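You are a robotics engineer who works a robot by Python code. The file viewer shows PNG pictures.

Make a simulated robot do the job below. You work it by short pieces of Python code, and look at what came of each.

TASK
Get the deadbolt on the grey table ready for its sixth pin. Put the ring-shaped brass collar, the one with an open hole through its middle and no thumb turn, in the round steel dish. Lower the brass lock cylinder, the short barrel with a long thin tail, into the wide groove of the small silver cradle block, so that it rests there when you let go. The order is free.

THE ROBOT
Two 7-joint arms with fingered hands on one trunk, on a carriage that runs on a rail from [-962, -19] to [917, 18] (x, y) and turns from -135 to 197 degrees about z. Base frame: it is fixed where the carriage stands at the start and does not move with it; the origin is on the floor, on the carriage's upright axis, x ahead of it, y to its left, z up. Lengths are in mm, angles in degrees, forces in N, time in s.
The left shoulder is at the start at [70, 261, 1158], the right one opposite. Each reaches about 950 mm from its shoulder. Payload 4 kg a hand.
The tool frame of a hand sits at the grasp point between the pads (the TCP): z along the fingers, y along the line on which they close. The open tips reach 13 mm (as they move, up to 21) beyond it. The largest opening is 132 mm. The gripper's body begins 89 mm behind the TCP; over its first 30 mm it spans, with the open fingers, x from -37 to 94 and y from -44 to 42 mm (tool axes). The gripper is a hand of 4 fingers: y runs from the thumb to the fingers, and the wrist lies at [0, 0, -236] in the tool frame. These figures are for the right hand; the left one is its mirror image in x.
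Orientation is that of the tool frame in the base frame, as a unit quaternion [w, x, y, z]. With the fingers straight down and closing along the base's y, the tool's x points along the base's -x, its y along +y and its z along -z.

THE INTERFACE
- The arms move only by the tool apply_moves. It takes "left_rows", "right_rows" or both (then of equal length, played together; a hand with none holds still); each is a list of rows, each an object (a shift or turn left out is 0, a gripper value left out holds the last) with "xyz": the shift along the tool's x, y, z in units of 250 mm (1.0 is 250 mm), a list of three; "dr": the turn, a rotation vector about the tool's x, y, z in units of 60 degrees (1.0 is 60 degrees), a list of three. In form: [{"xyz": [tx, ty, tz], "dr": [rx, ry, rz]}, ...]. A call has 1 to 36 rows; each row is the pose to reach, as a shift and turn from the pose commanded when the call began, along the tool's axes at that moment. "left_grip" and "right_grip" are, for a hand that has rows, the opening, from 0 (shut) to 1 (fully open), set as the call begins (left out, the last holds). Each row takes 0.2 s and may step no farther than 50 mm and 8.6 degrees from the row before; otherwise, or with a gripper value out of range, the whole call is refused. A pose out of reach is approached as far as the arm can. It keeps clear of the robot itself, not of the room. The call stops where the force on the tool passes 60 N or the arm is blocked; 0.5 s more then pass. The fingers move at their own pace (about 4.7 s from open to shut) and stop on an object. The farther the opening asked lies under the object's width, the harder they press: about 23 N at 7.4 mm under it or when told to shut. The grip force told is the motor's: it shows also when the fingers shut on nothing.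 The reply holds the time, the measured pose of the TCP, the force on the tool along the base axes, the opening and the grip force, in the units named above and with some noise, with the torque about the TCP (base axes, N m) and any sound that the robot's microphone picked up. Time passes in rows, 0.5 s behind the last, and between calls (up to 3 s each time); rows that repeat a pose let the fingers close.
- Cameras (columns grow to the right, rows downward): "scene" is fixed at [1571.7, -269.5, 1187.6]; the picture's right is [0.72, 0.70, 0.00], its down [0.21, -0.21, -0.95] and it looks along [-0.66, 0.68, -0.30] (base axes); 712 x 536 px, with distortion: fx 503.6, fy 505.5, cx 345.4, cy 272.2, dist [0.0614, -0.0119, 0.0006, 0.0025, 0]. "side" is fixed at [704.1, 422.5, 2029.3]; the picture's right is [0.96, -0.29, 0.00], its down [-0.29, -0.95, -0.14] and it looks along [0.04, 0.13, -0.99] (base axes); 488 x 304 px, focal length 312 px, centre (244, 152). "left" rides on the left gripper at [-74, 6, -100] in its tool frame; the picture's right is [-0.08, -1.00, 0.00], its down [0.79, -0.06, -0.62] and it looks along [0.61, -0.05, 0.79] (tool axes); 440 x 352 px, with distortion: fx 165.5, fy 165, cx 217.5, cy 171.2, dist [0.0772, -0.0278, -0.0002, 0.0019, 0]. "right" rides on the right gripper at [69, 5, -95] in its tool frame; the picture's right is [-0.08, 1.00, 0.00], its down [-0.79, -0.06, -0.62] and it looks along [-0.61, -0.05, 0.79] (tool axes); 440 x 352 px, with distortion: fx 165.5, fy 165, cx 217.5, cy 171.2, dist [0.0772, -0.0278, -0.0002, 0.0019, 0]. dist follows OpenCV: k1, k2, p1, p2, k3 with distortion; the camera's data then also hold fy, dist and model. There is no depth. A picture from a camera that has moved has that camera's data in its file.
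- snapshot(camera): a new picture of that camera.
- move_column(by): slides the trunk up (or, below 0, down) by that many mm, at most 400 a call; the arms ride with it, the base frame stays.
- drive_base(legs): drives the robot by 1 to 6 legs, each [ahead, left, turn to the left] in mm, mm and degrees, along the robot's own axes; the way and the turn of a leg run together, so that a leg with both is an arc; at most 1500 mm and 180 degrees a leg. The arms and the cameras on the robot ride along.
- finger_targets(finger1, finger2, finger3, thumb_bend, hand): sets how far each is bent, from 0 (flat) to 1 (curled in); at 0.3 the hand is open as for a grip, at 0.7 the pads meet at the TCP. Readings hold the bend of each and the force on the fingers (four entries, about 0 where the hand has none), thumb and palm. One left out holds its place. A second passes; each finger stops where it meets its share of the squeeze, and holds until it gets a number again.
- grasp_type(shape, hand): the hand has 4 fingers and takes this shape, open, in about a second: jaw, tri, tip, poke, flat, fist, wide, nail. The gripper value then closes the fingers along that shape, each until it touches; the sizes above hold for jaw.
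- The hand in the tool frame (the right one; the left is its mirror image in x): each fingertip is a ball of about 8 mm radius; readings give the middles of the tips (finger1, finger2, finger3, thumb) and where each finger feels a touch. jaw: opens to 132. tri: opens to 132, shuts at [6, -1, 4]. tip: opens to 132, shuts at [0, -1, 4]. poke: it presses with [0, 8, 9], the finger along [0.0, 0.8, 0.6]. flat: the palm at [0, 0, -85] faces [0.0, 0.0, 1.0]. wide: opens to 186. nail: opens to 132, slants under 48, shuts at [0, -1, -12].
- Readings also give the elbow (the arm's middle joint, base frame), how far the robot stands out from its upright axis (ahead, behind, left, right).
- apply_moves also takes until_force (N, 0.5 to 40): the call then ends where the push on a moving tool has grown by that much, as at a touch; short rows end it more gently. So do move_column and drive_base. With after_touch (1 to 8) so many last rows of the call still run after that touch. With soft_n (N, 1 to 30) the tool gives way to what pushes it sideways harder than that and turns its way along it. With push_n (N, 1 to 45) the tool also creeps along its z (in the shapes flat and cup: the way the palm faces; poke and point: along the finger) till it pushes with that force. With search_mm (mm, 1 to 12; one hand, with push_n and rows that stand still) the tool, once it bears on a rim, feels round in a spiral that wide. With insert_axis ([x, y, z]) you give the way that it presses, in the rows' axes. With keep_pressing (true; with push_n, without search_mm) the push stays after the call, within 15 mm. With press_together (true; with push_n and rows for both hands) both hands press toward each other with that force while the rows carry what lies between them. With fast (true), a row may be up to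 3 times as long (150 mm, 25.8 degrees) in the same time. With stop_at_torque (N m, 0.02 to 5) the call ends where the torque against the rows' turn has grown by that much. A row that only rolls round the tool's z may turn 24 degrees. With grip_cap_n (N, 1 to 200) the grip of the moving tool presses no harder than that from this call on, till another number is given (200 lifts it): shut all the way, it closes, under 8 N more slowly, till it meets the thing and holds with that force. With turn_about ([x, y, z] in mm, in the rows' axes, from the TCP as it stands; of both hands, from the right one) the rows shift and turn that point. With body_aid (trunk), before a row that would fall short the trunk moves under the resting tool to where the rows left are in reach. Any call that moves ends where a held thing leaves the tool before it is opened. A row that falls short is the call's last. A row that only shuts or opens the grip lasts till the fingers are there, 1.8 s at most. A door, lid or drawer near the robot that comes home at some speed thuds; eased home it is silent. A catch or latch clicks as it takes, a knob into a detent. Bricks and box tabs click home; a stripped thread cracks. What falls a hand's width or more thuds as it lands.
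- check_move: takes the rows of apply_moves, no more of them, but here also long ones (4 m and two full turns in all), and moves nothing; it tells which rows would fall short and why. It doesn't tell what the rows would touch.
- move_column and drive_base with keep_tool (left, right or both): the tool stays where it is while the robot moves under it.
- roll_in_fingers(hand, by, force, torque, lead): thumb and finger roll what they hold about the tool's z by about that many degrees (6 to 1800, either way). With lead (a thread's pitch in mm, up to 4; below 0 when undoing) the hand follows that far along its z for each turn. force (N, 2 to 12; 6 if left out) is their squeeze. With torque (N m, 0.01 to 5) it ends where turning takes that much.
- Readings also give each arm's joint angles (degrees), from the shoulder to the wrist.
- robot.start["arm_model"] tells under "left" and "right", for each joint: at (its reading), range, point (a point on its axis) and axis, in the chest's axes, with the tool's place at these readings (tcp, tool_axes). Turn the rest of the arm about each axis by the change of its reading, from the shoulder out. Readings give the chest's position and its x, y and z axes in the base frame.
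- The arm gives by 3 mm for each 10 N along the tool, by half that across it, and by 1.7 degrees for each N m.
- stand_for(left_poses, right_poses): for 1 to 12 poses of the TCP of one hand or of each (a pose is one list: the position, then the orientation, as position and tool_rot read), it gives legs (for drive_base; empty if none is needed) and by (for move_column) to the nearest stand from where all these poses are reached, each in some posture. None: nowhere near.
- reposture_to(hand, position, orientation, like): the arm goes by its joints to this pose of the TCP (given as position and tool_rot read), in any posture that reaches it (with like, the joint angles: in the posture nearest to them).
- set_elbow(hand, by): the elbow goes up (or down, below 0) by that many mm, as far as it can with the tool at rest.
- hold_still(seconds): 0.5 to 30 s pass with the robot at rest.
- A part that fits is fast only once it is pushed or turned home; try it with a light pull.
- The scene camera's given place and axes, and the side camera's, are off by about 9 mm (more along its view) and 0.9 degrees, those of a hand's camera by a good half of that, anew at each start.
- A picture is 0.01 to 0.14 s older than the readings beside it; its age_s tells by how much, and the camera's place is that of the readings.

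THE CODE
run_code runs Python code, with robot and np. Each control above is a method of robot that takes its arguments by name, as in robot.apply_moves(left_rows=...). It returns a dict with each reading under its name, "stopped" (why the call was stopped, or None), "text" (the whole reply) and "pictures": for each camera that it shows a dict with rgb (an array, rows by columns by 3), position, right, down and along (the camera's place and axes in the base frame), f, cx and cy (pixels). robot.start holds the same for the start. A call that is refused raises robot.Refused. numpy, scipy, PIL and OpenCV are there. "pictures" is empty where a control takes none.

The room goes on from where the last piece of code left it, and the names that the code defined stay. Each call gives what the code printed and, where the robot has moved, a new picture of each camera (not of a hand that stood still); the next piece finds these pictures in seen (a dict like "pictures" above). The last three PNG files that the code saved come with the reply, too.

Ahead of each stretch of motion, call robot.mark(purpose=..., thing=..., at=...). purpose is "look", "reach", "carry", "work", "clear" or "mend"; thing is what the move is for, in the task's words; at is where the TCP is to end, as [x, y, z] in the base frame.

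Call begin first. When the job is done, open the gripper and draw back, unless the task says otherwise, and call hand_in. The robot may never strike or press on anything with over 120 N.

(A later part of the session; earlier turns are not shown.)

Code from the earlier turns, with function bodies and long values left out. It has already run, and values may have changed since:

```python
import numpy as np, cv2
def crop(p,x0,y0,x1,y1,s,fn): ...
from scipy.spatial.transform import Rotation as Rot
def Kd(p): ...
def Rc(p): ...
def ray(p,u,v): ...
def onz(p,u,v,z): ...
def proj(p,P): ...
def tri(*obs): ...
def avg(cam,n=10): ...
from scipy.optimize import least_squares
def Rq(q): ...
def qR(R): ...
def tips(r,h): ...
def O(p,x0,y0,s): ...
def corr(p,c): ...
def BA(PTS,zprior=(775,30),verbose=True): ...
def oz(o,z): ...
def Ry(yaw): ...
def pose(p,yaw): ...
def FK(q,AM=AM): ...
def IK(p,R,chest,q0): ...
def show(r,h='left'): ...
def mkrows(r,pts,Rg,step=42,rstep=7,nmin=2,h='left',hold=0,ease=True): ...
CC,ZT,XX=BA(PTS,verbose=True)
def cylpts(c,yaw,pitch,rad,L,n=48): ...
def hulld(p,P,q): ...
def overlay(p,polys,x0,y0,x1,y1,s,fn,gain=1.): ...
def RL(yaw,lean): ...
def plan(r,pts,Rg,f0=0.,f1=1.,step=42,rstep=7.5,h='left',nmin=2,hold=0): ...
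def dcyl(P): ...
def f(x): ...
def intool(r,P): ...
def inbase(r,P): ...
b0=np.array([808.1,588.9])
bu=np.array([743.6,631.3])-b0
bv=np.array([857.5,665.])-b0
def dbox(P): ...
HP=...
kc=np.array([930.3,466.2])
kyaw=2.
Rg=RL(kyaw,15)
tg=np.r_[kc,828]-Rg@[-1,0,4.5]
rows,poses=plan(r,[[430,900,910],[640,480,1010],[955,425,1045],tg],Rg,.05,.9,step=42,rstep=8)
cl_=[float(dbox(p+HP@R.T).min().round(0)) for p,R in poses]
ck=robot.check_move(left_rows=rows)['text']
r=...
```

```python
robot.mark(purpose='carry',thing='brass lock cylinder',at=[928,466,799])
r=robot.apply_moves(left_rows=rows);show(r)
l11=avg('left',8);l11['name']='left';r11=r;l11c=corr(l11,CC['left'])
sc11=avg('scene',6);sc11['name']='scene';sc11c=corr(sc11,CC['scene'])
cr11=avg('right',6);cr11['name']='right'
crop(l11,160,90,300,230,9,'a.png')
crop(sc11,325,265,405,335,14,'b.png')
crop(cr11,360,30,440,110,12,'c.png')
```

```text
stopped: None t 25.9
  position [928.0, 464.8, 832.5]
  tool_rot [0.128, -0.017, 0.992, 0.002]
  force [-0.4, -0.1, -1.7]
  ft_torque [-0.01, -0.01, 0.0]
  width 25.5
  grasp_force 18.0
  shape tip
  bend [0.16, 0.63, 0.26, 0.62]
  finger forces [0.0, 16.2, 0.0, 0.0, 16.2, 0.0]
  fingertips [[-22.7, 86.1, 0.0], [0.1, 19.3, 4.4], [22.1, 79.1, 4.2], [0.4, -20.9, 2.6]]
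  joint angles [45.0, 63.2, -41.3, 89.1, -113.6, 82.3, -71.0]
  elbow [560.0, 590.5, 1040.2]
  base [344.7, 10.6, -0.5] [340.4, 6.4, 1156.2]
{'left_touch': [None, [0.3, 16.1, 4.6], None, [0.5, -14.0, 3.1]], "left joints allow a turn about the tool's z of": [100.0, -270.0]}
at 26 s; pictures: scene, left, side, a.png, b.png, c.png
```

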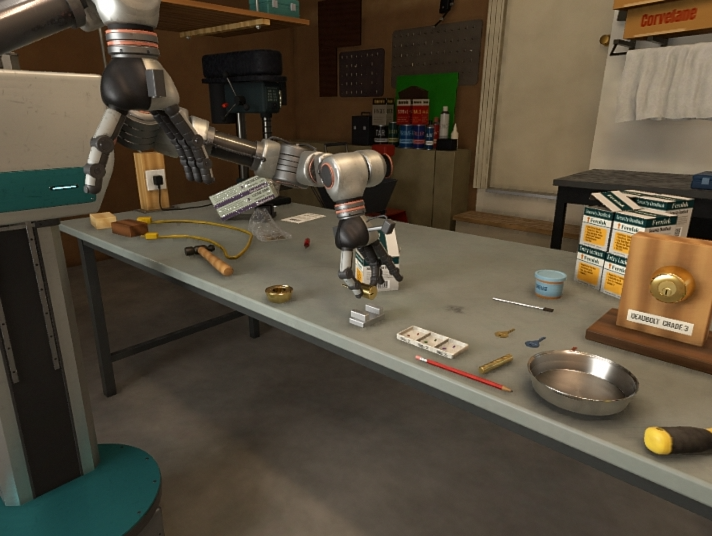

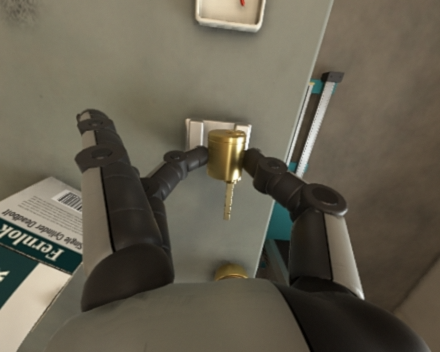

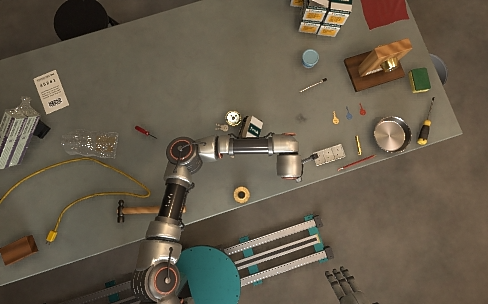

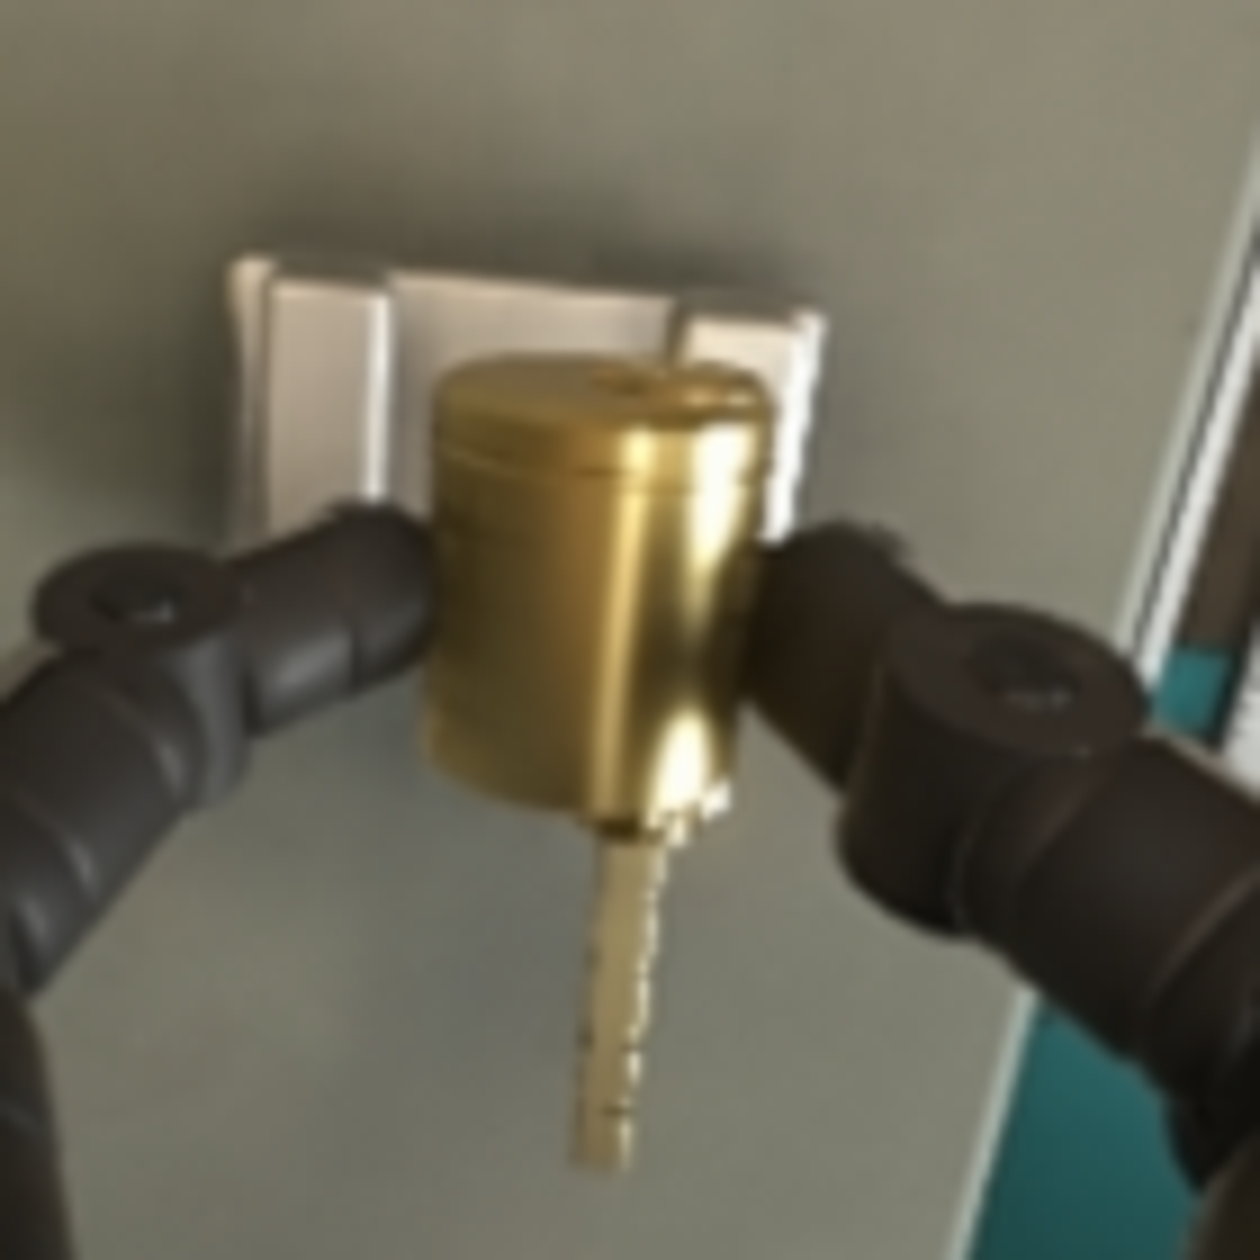

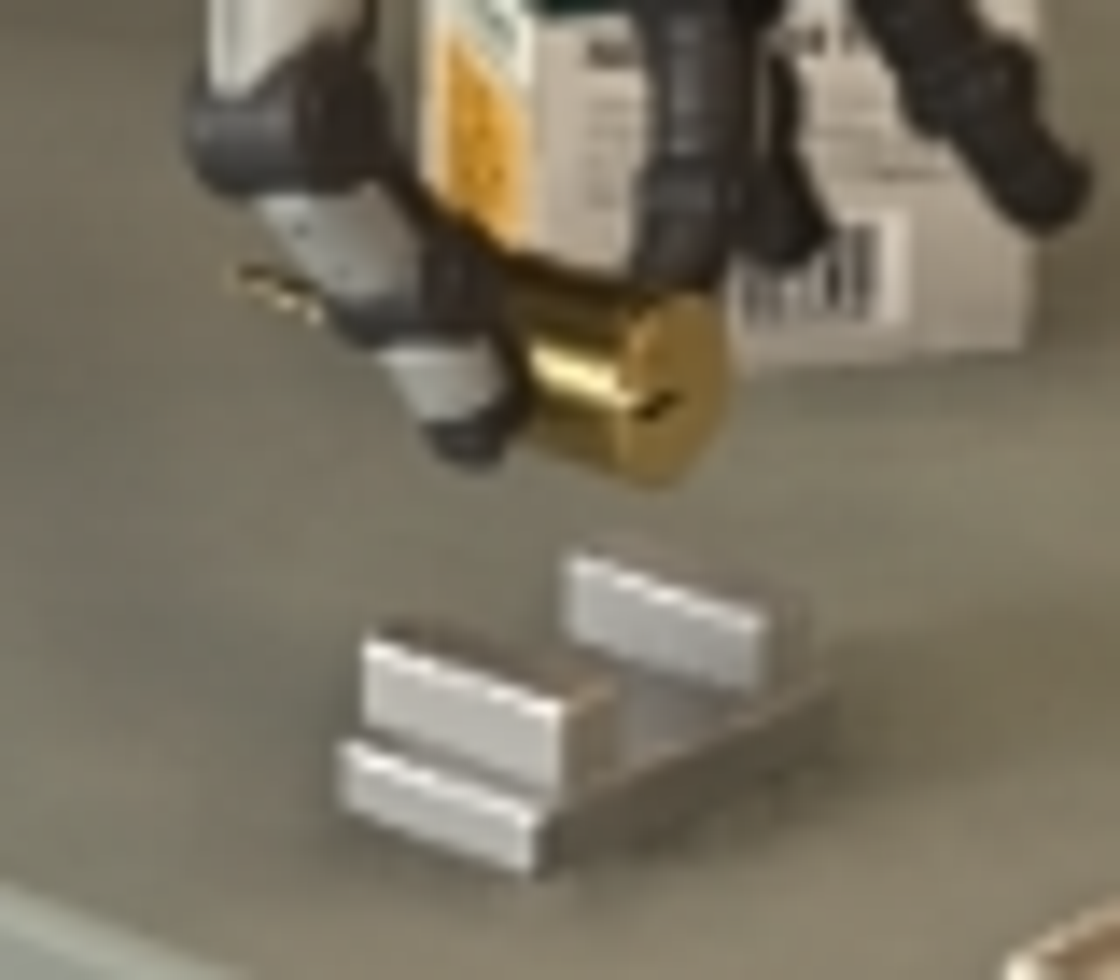

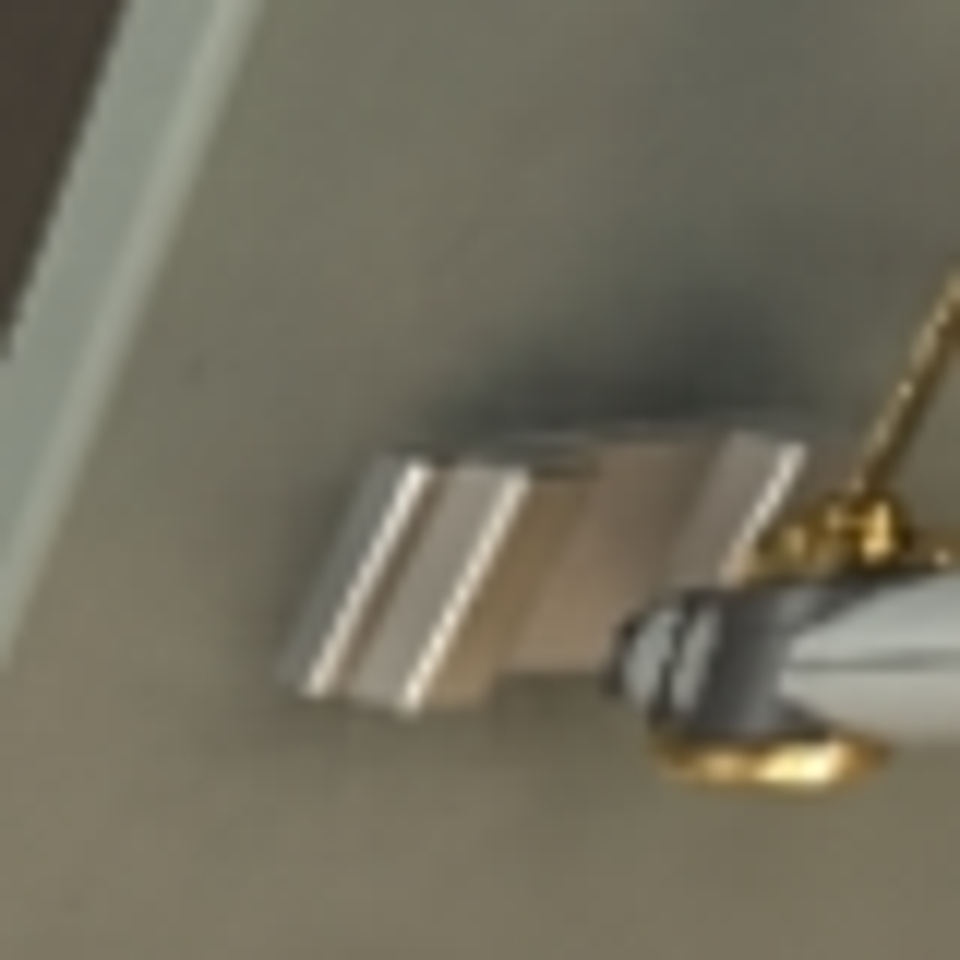

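```python
L=O(l11c,160,90,9);Sx=O(sc11c,325,265,14)
print('far wall inner +x corner',tri(L(381,291)[:3],Sx(765,618)[:3]),'near wall outer',tri(L(804,329)[:3],Sx(563,706)[:3]),'near wall inner',tri(L(689,319)[:3],Sx(615,681)[:3]))
for z in(785,788):
    q=[oz(L(*a),z) for a in((272,280),(383,290),(689,319),(804,329),(376,495),(268,530),(784,530))];print(z,q)
    print(' mid',(q[1]+q[2])/2,(q[0]+q[3])/2,'gap',np.linalg.norm(q[1]-q[2]),'yaw',[np.degrees(np.arctan2(*(a-b)[1::-1])).round(1) for a,b in((q[1],q[4]),(q[0],q[5]),(q[3],q[6]),(q[0],q[3]))])
silA=[L(*q)[1:3] for q in((433,420),(430,500),(424,720),(774,420),(763,530),(738,730),(520,353),(600,354),(700,363),(540,805),(480,791))]
silB=[Sx(*q)[1:3] for q in((733,350),(650,489),(700,458),(570,465),(600,270),(690,292))]
f=lambda x:np.r_[hulld(l11c,np.vstack(cylpts(x[:3],x[3],0,14.5,33)),silA),(x[2]-828.3)/.5]
s=least_squares(f,[930,465,828,2]);print('cyl',s.x.round(1),s.fun.round(1),hulld(sc11c,np.vstack(cylpts(s.x[:3],s.x[3],0,14.5,33)),silB).round(1))
print('tail',tri(L(600,1168)[:3],Sx(235,272)[:3]))
a,b=oz(L(601,1160),828),oz(L(632,850),828);print(np.degrees(np.arctan2(*(b-a)[1::-1])))
cyA=s.x.copy()
```

```text
far wall inner +x corner (array([947.9, 485.8, 787.1]), [0.4, 0.4]) near wall outer (array([948.7, 440.1, 787.1]), [0.6, 0.6]) near wall inner (array([948.2, 452.4, 787.1]), [0.9, 0.9])
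785 [array([947.7, 497.8, 785. ]), array([948., 486., 785.]), array([948.7, 452.6, 785. ]), array([948.9, 439.9, 785. ]), array([925.5, 485.1, 785. ]), array([920. , 497.1, 785. ]), array([926.4, 437.8, 785. ])]
 mid [948.35 469.3  785.  ] [948.3  468.85 785.  ] gap 33.40733452402329 yaw [np.float64(2.3), np.float64(1.4), np.float64(5.3), np.float64(91.2)]
788 [array([948.1, 497.5, 788. ]), array([948.5, 485.8, 788. ]), array([949.1, 453.1, 788. ]), array([949.3, 440.6, 788. ]), array([926.3, 485. , 788. ]), array([921. , 496.8, 788. ]), array([927.2, 438.5, 788. ])]
 mid [948.8  469.45 788.  ] [948.7  469.05 788.  ] gap 32.70550412392384 yaw [np.float64(2.1), np.float64(1.5), np.float64(5.4), np.float64(91.2)]
cyl [932.4 464.1 828.1   3.7] [-0.5 -0.4 -0.3 -0.6 -0.4 -0.4 -0.3 -0.4 -0.2 -0.6 -0.4 -0.4] [-0.8 -0.1 -1.1 -0.1 -0.   0.1]
tail (array([868.4, 454.7, 829.9]), [0.6, 0.6])
3.1108406534907758
at 26 s; pictures: none, as the robot has not moved
```

```python
cT=intool(r,cyA[:3]);CT=[intool(r,P) for P in cylpts(cyA[:3],3.3,0,14.5,33)];print(cT)
Rg=Rot.from_euler('z',-1.4,degrees=True).as_matrix()@Rq(r['left_tool_rot'])
tg=np.array([930.5,468.5,799.5])-Rg@cT
robot.mark(purpose='carry',thing='brass lock cylinder',at=[float(tg[0]),float(tg[1]),798.])
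rows,poses=plan(r,[tg+[0,0,14],tg],Rg,0,.7,step=10)
r=robot.apply_moves(left_rows=rows);show(r);print(tg)
def cradle(c=(929.5,468.5),yaw=1.8,zt=786.5):
    Rz=Rot.from_euler('z',yaw,degrees=True).as_matrix();o=np.r_[c,zt]
    return [o+np.array([[-19,a,z],[19,a,z],[19,b,z],[-19,b,z]])@Rz.T for a,b,z in((16.5,28.7,0),(-16.5,-28.7,0))]
l12=avg('left',8);l12c=corr(l12,CC['left']);r12=r
sc12=avg('scene',6);sc12c=corr(sc12,CC['scene'])
overlay(l12c,cradle()+[inbase(r,P) for P in CT],160,90,300,230,9,'a.png')
overlay(sc12c,cradle()+[inbase(r,P) for P in CT],325,265,405,335,14,'b.png')
print(inbase(r,cT))
```

```text
[-3.12656632 -0.80633545  5.37681197]
stopped: None t 27.0
  position [925.9, 467.7, 803.0]
  tool_rot [0.127, -0.007, 0.992, 0.001]
  force [0.1, 0.4, -1.5]
  ft_torque [0.01, 0.0, 0.02]
  width 25.5
  grasp_force 18.3
  shape tip
  bend [0.16, 0.63, 0.26, 0.62]
  finger forces [0.0, 16.4, 0.0, 0.0, 16.3, 0.0]
  fingertips [[-23.5, 86.9, 0.0], [0.1, 19.3, 4.4], [22.1, 79.1, 4.2], [0.4, -20.9, 2.6]]
  joint angles [42.4, 62.9, -42.1, 87.2, -113.9, 78.4, -73.4]
  elbow [553.2, 587.9, 1034.6]
  base [344.7, 10.7, -0.5] [340.4, 6.4, 1156.2]
{'left_touch': [None, [-0.3, 14.7, 4.7], None, [0.7, -13.9, 4.1]], "left joints allow a turn about the tool's z of": [100.0, -280.0]}
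[926.10332975 469.26503481 803.90678036]
[930.29120831 466.95658506 798.58408282]
at 27 s; pictures: scene, left, side, a.png, b.png
```

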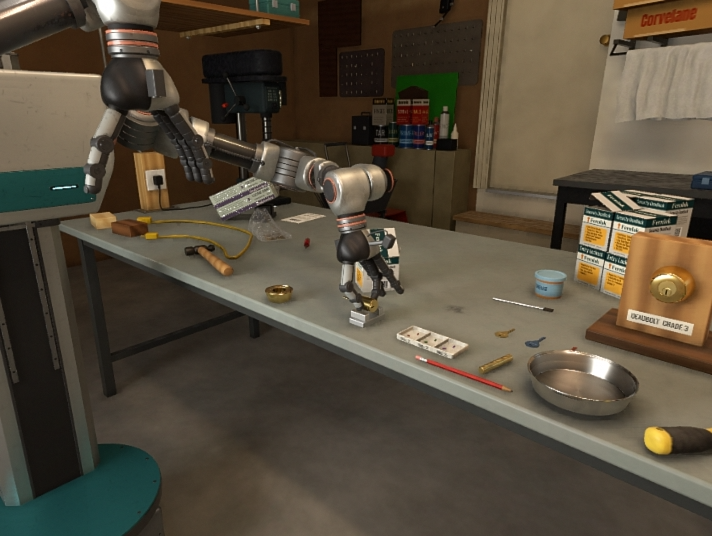

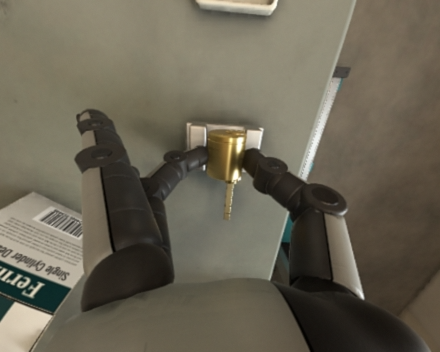

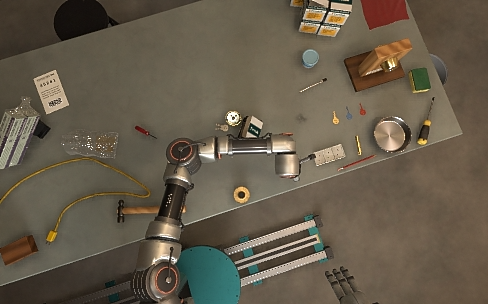

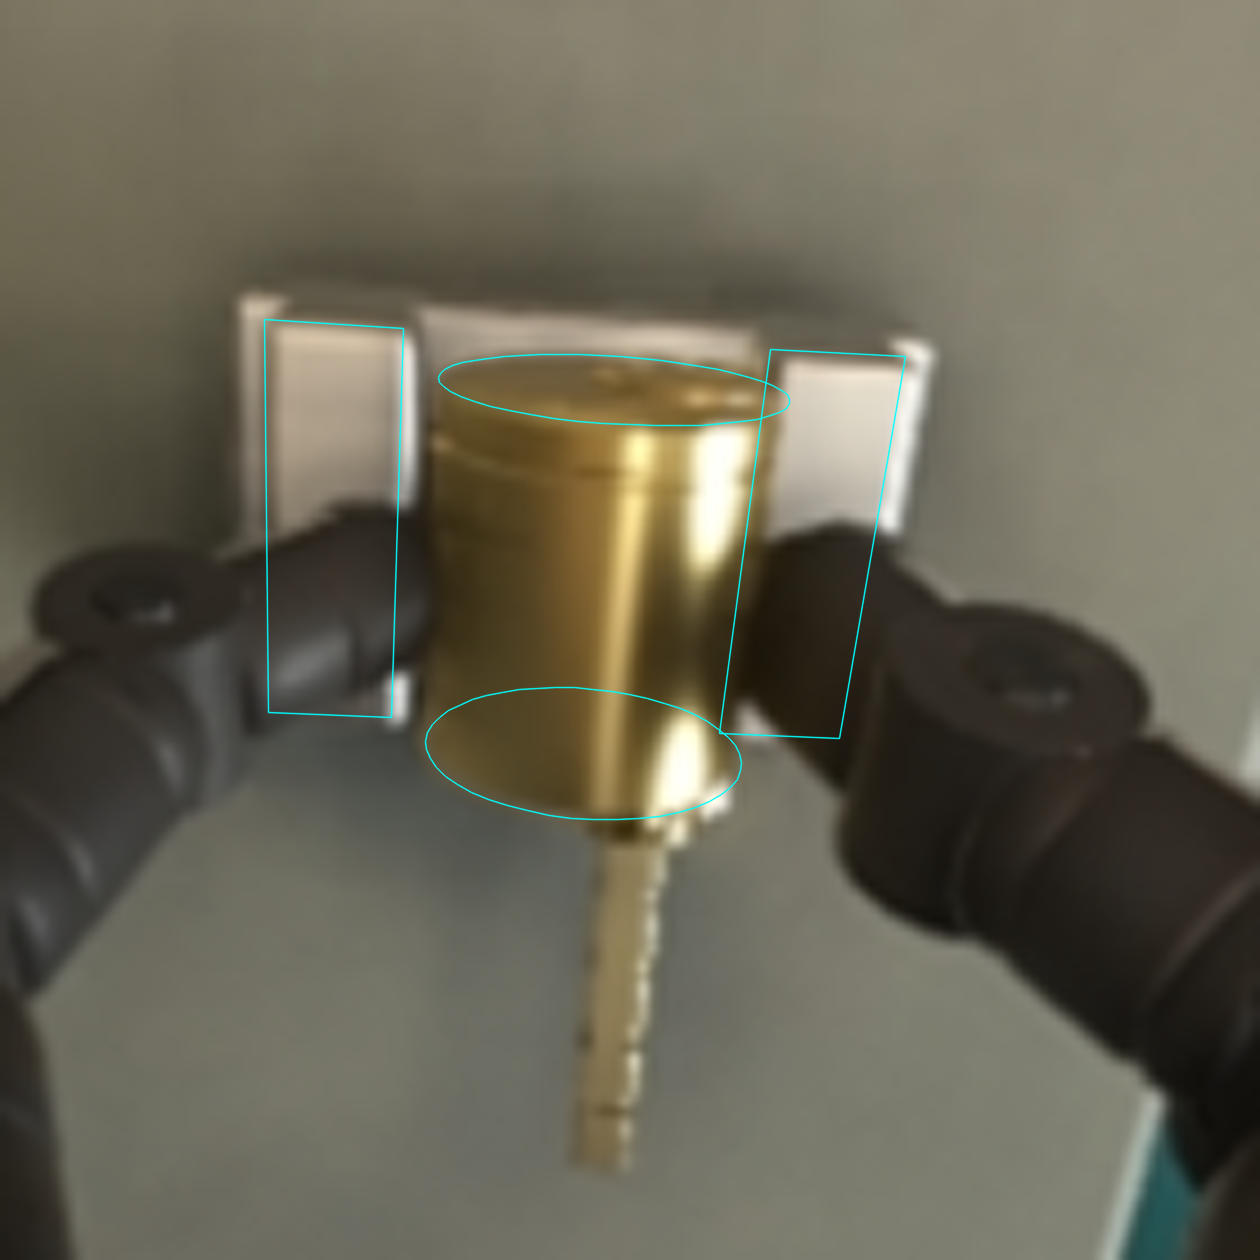

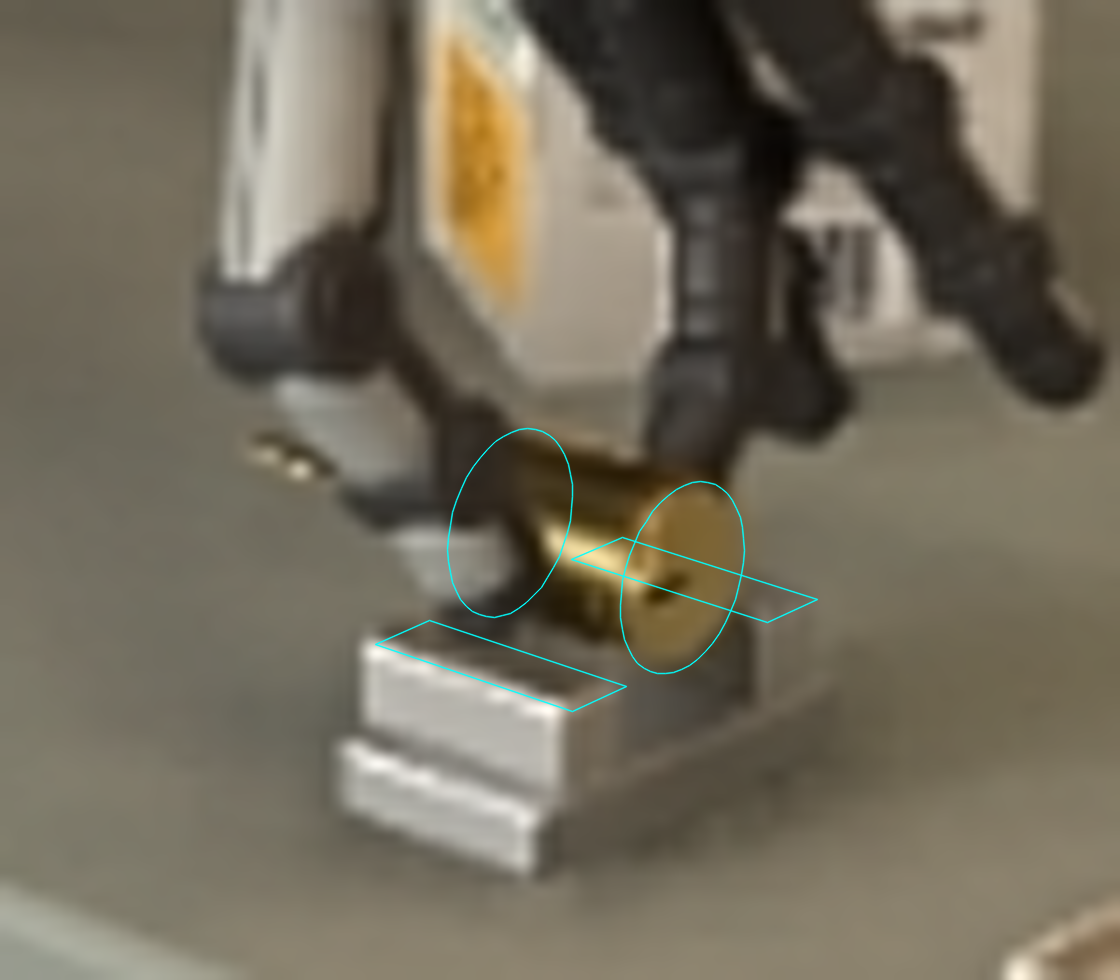

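```python
Rg=Rq(r['left_tool_rot'])
rows=[{'xyz':(Rg.T@np.array([0,.2,-1.2*i])/250).tolist()} for i in range(1,13)]
r=robot.apply_moves(left_rows=rows,until_force=2.5);show(r)
l13=avg('left',8);l13c=corr(l13,CC['left']);r13=r
sc13=avg('scene',6);sc13c=corr(sc13,CC['scene'])
crop(l13c,160,90,300,230,9,'a.png')
crop(sc13c,325,265,405,335,14,'b.png')
print(inbase(r,cT))
```

```text
stopped: stopped in row 4 (left hand): the force on the tool changed by as much as was asked; the commanded pose now lies on the row's line, as far along as the tool got t 28.4
  position [927.3, 468.0, 802.5]
  tool_rot [0.128, -0.007, 0.992, 0.001]
  force [-0.2, 0.1, 0.1]
  ft_torque [-0.05, 0.01, 0.04]
  width 25.1
  grasp_force 17.8
  shape tip
  bend [0.16, 0.63, 0.26, 0.62]
  finger forces [0.1, 16.3, 0.0, 0.1, 18.0, 0.0]
  fingertips [[-23.5, 86.9, 0.0], [0.2, 20.7, 5.3], [22.1, 79.1, 4.2], [0.4, -20.9, 2.6]]
  joint angles [42.4, 62.9, -42.1, 86.9, -113.9, 78.2, -73.6]
  elbow [557.2, 591.1, 1032.7]
  base [344.7, 10.7, -0.5] [340.1, 6.2, 1156.2]
{'left_touch': [None, [0.0, 15.3, 5.5], None, [0.2, -15.4, 4.0]], "left joints allow a turn about the tool's z of": [100.0, -280.0], 'stopped in row 4 (left hand)': "the force on the tool changed by as much as was asked; the commanded pose now lies on the row's line, as far along as the tool got"}
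[931.69995613 467.25663802 798.09279002]
at 28 s; pictures: scene, side, a.png, b.png
```

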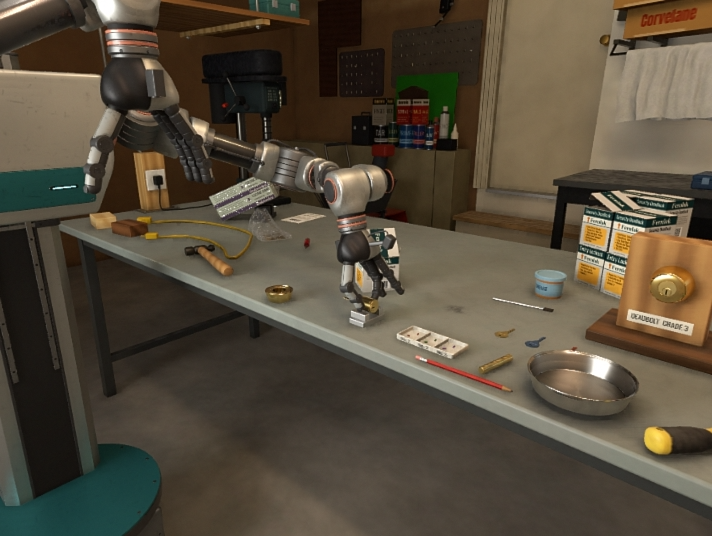

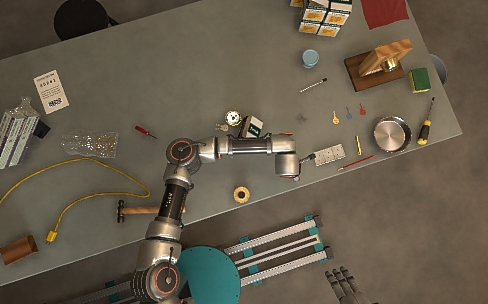

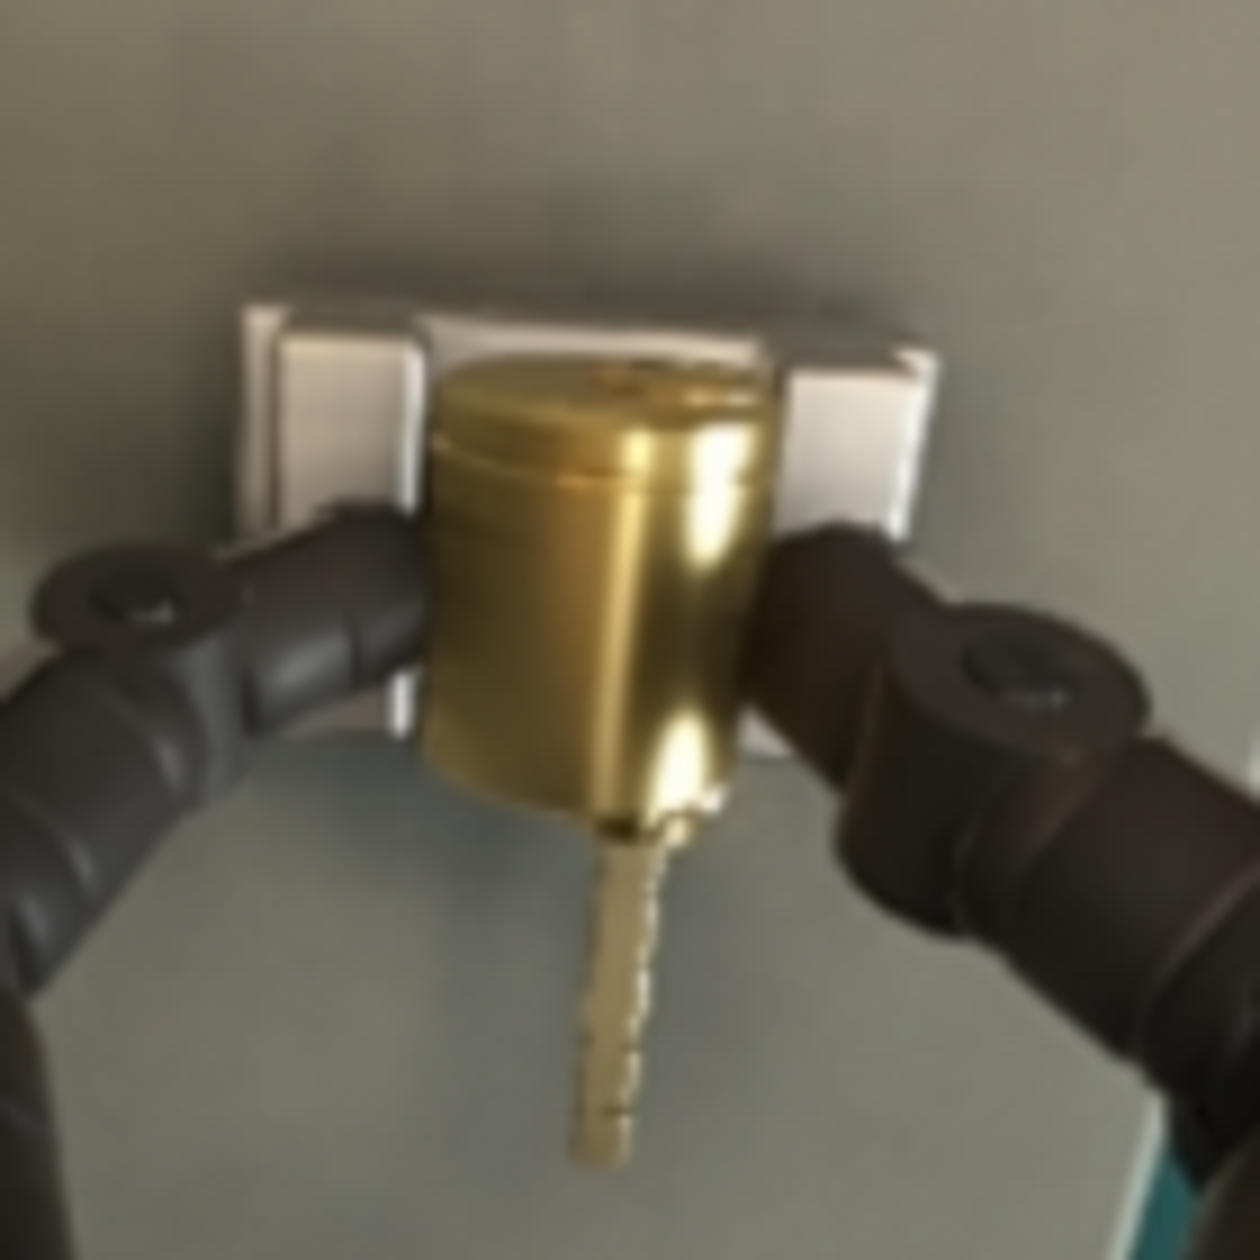

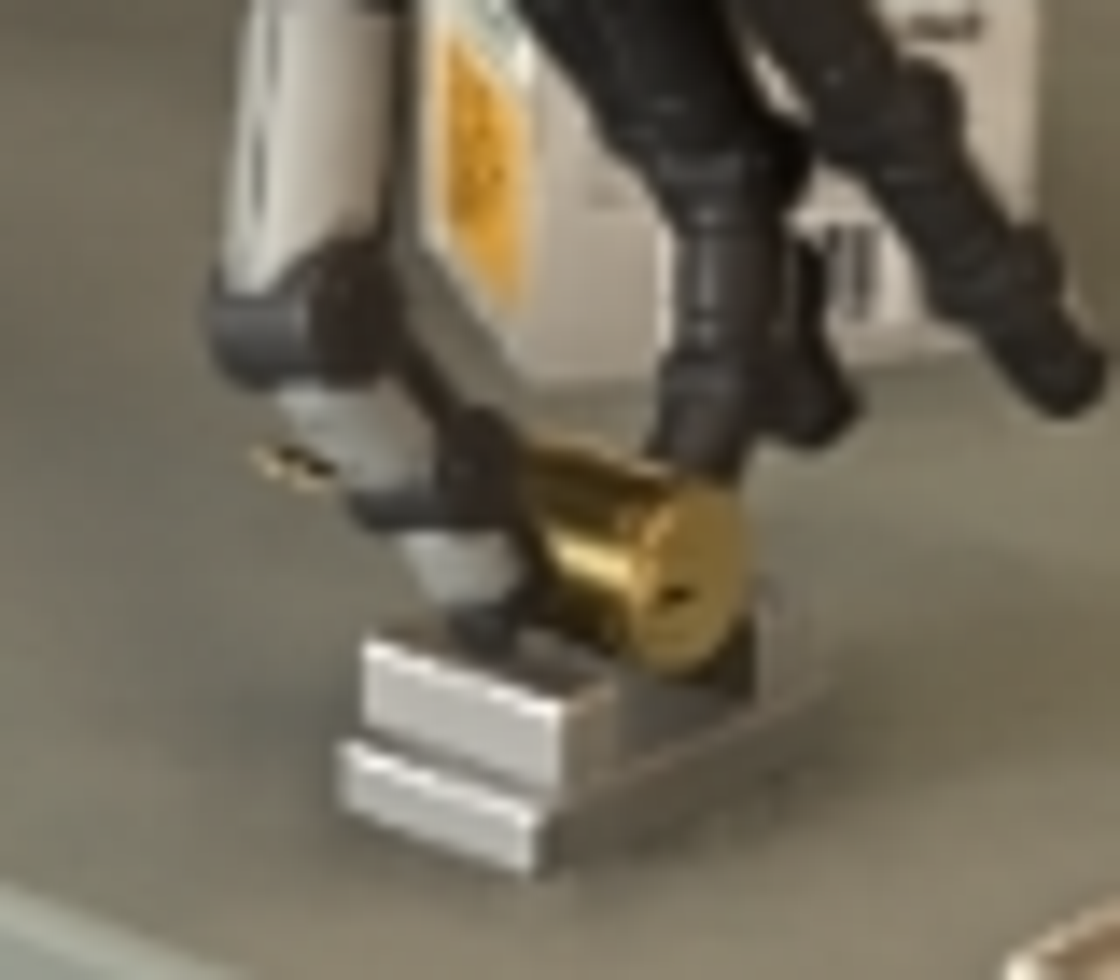

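```python
r=robot.apply_moves(left_rows=[{'xyz':[0,0,0]}]*4,grip_cap_n=1);show(r)
l14=avg('left',6);l14c=corr(l14,CC['left']);r14=r
sc14=avg('scene',6);sc14c=corr(sc14,CC['scene'])
crop(l14c,160,90,300,230,9,'a.png')
crop(sc14c,325,265,405,335,14,'b.png')
```

```text
stopped: None t 29.6
  position [927.4, 468.1, 802.7]
  tool_rot [0.128, -0.007, 0.992, 0.001]
  force [-0.2, 0.3, 0.7]
  ft_torque [-0.01, 0.06, 0.0]
  width 26.4
  grasp_force 1.4
  shape tip
  bend [0.12, 0.62, 0.15, 0.62]
  finger forces [0.1, 3.7, 0.0, 0.0, 3.6, 0.1]
  fingertips [[-22.7, 90.8, -3.4], [0.3, 20.6, 5.0], [23.3, 89.1, -2.2], [-0.2, -21.8, 3.0]]
  joint angles [42.4, 62.9, -42.1, 86.9, -114.0, 78.2, -73.6]
  elbow [557.2, 591.1, 1032.7]
  base [344.7, 10.7, -0.5] [340.1, 6.2, 1156.2]
{'left_mean force': [-0.21, 0.37, 0.6], 'left_touch': [None, [0.4, 16.7, 7.7], None, [2.2, -16.7, 6.2]], 'right_mean force': [0.01, -0.28, -0.03], "left joints allow a turn about the tool's z of": [100.0, -280.0]}
at 30 s; pictures: scene, side, a.png, b.png
```

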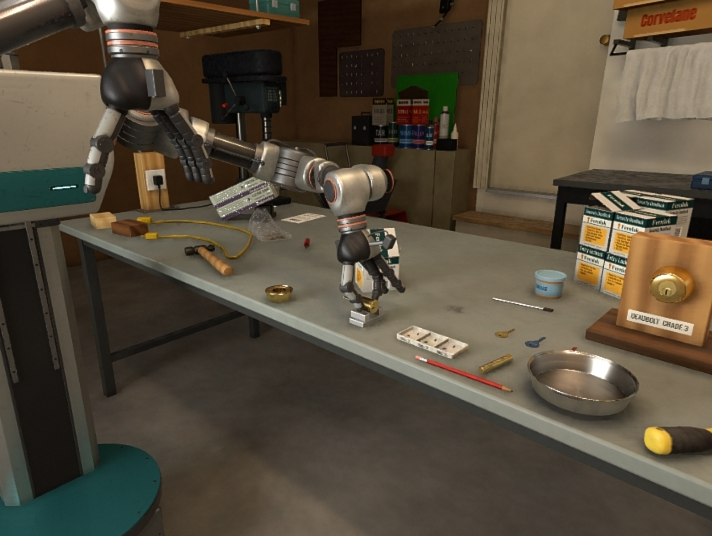

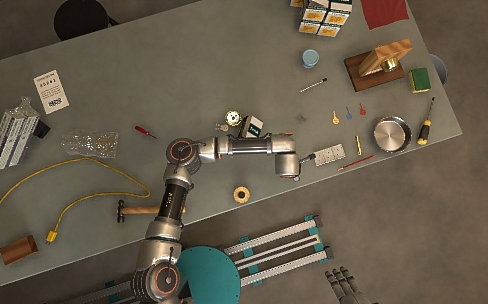

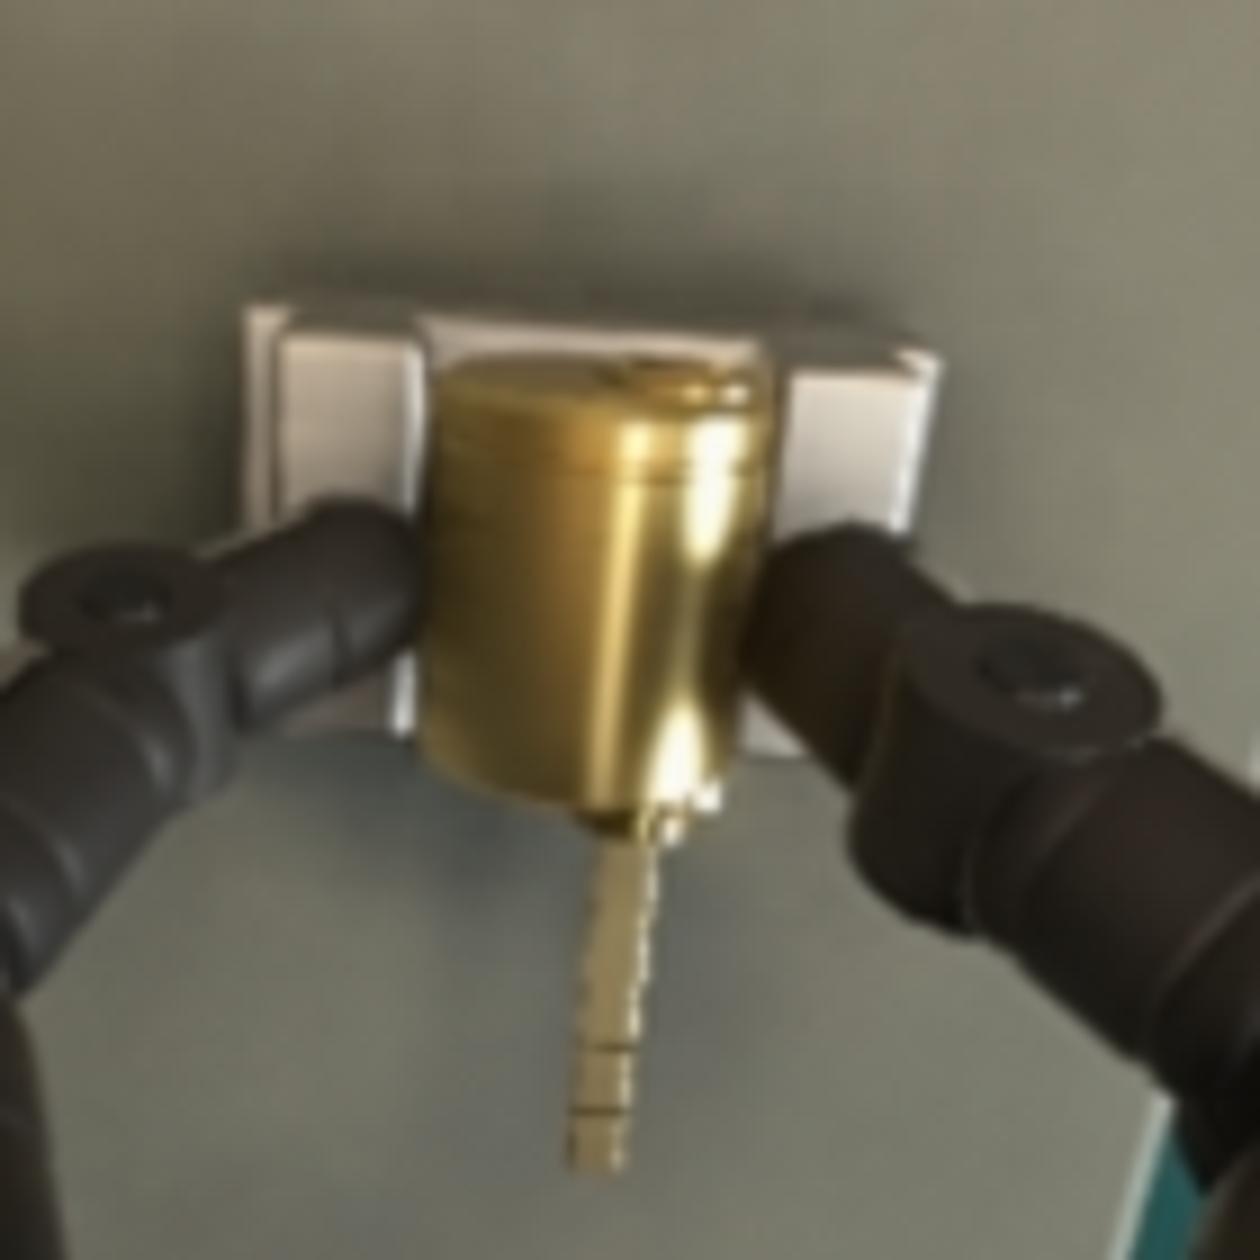

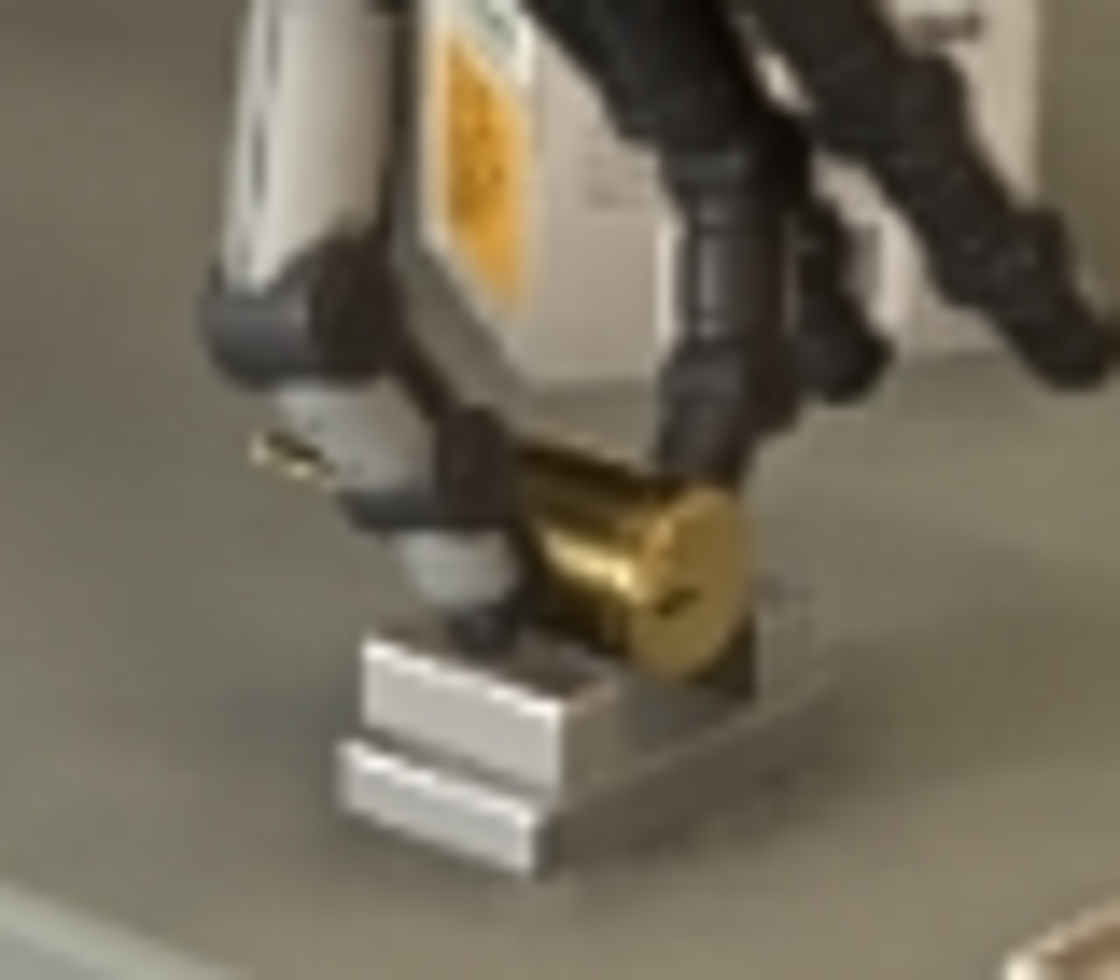

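```python
Rg=Rq(r['left_tool_rot'])
robot.mark(purpose='carry',thing='brass lock cylinder',at=[926.2,476.0,802.8])
rows=[{'xyz':(Rg.T@np.array(d)/250).tolist()} for d in([-.2,1,.9],[-.6,3.5,1.1],[-1,6,.9],[-1.2,7.8,.2])]
r=robot.apply_moves(left_rows=rows);show(r)
l15=avg('left',6);l15c=corr(l15,CC['left']);r15=r
sc15=avg('scene',6);sc15c=corr(sc15,CC['scene'])
crop(l15c,160,90,300,230,9,'a.png')
crop(sc15c,325,265,405,335,14,'b.png')
```

```text
stopped: stopped in row 3 (left hand): the held thing left the tool; the commanded pose is now the measured one t 30.3
  position [927.2, 472.3, 803.0]
  tool_rot [0.129, -0.006, 0.992, 0.001]
  force [-0.1, -1.0, -0.4]
  ft_torque [-0.01, 0.02, 0.01]
  width 21.0
  grasp_force 0.1
  shape tip
  bend [0.05, 0.65, 0.06, 0.64]
  finger forces [0.0, 0.3, 0.1, 0.0, 1.2, 0.0]
  fingertips [[-22.4, 98.2, -8.5], [-0.2, 17.5, 5.4], [23.5, 97.2, -6.9], [-0.5, -21.0, 4.3]]
  joint angles [42.3, 63.3, -42.0, 86.8, -113.6, 78.1, -74.1]
  elbow [556.0, 591.4, 1032.4]
  base [344.7, 10.6, -0.5] [340.1, 6.0, 1156.2]
{'left_touch': [None, None, None, [0.3, -13.8, 8.7]], "left joints allow a turn about the tool's z of": [100.0, -280.0], 'stopped in row 3 (left hand)': 'the held thing left the tool; the commanded pose is now the measured one'}
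at 30 s; pictures: scene, left, side, a.png, b.png
```

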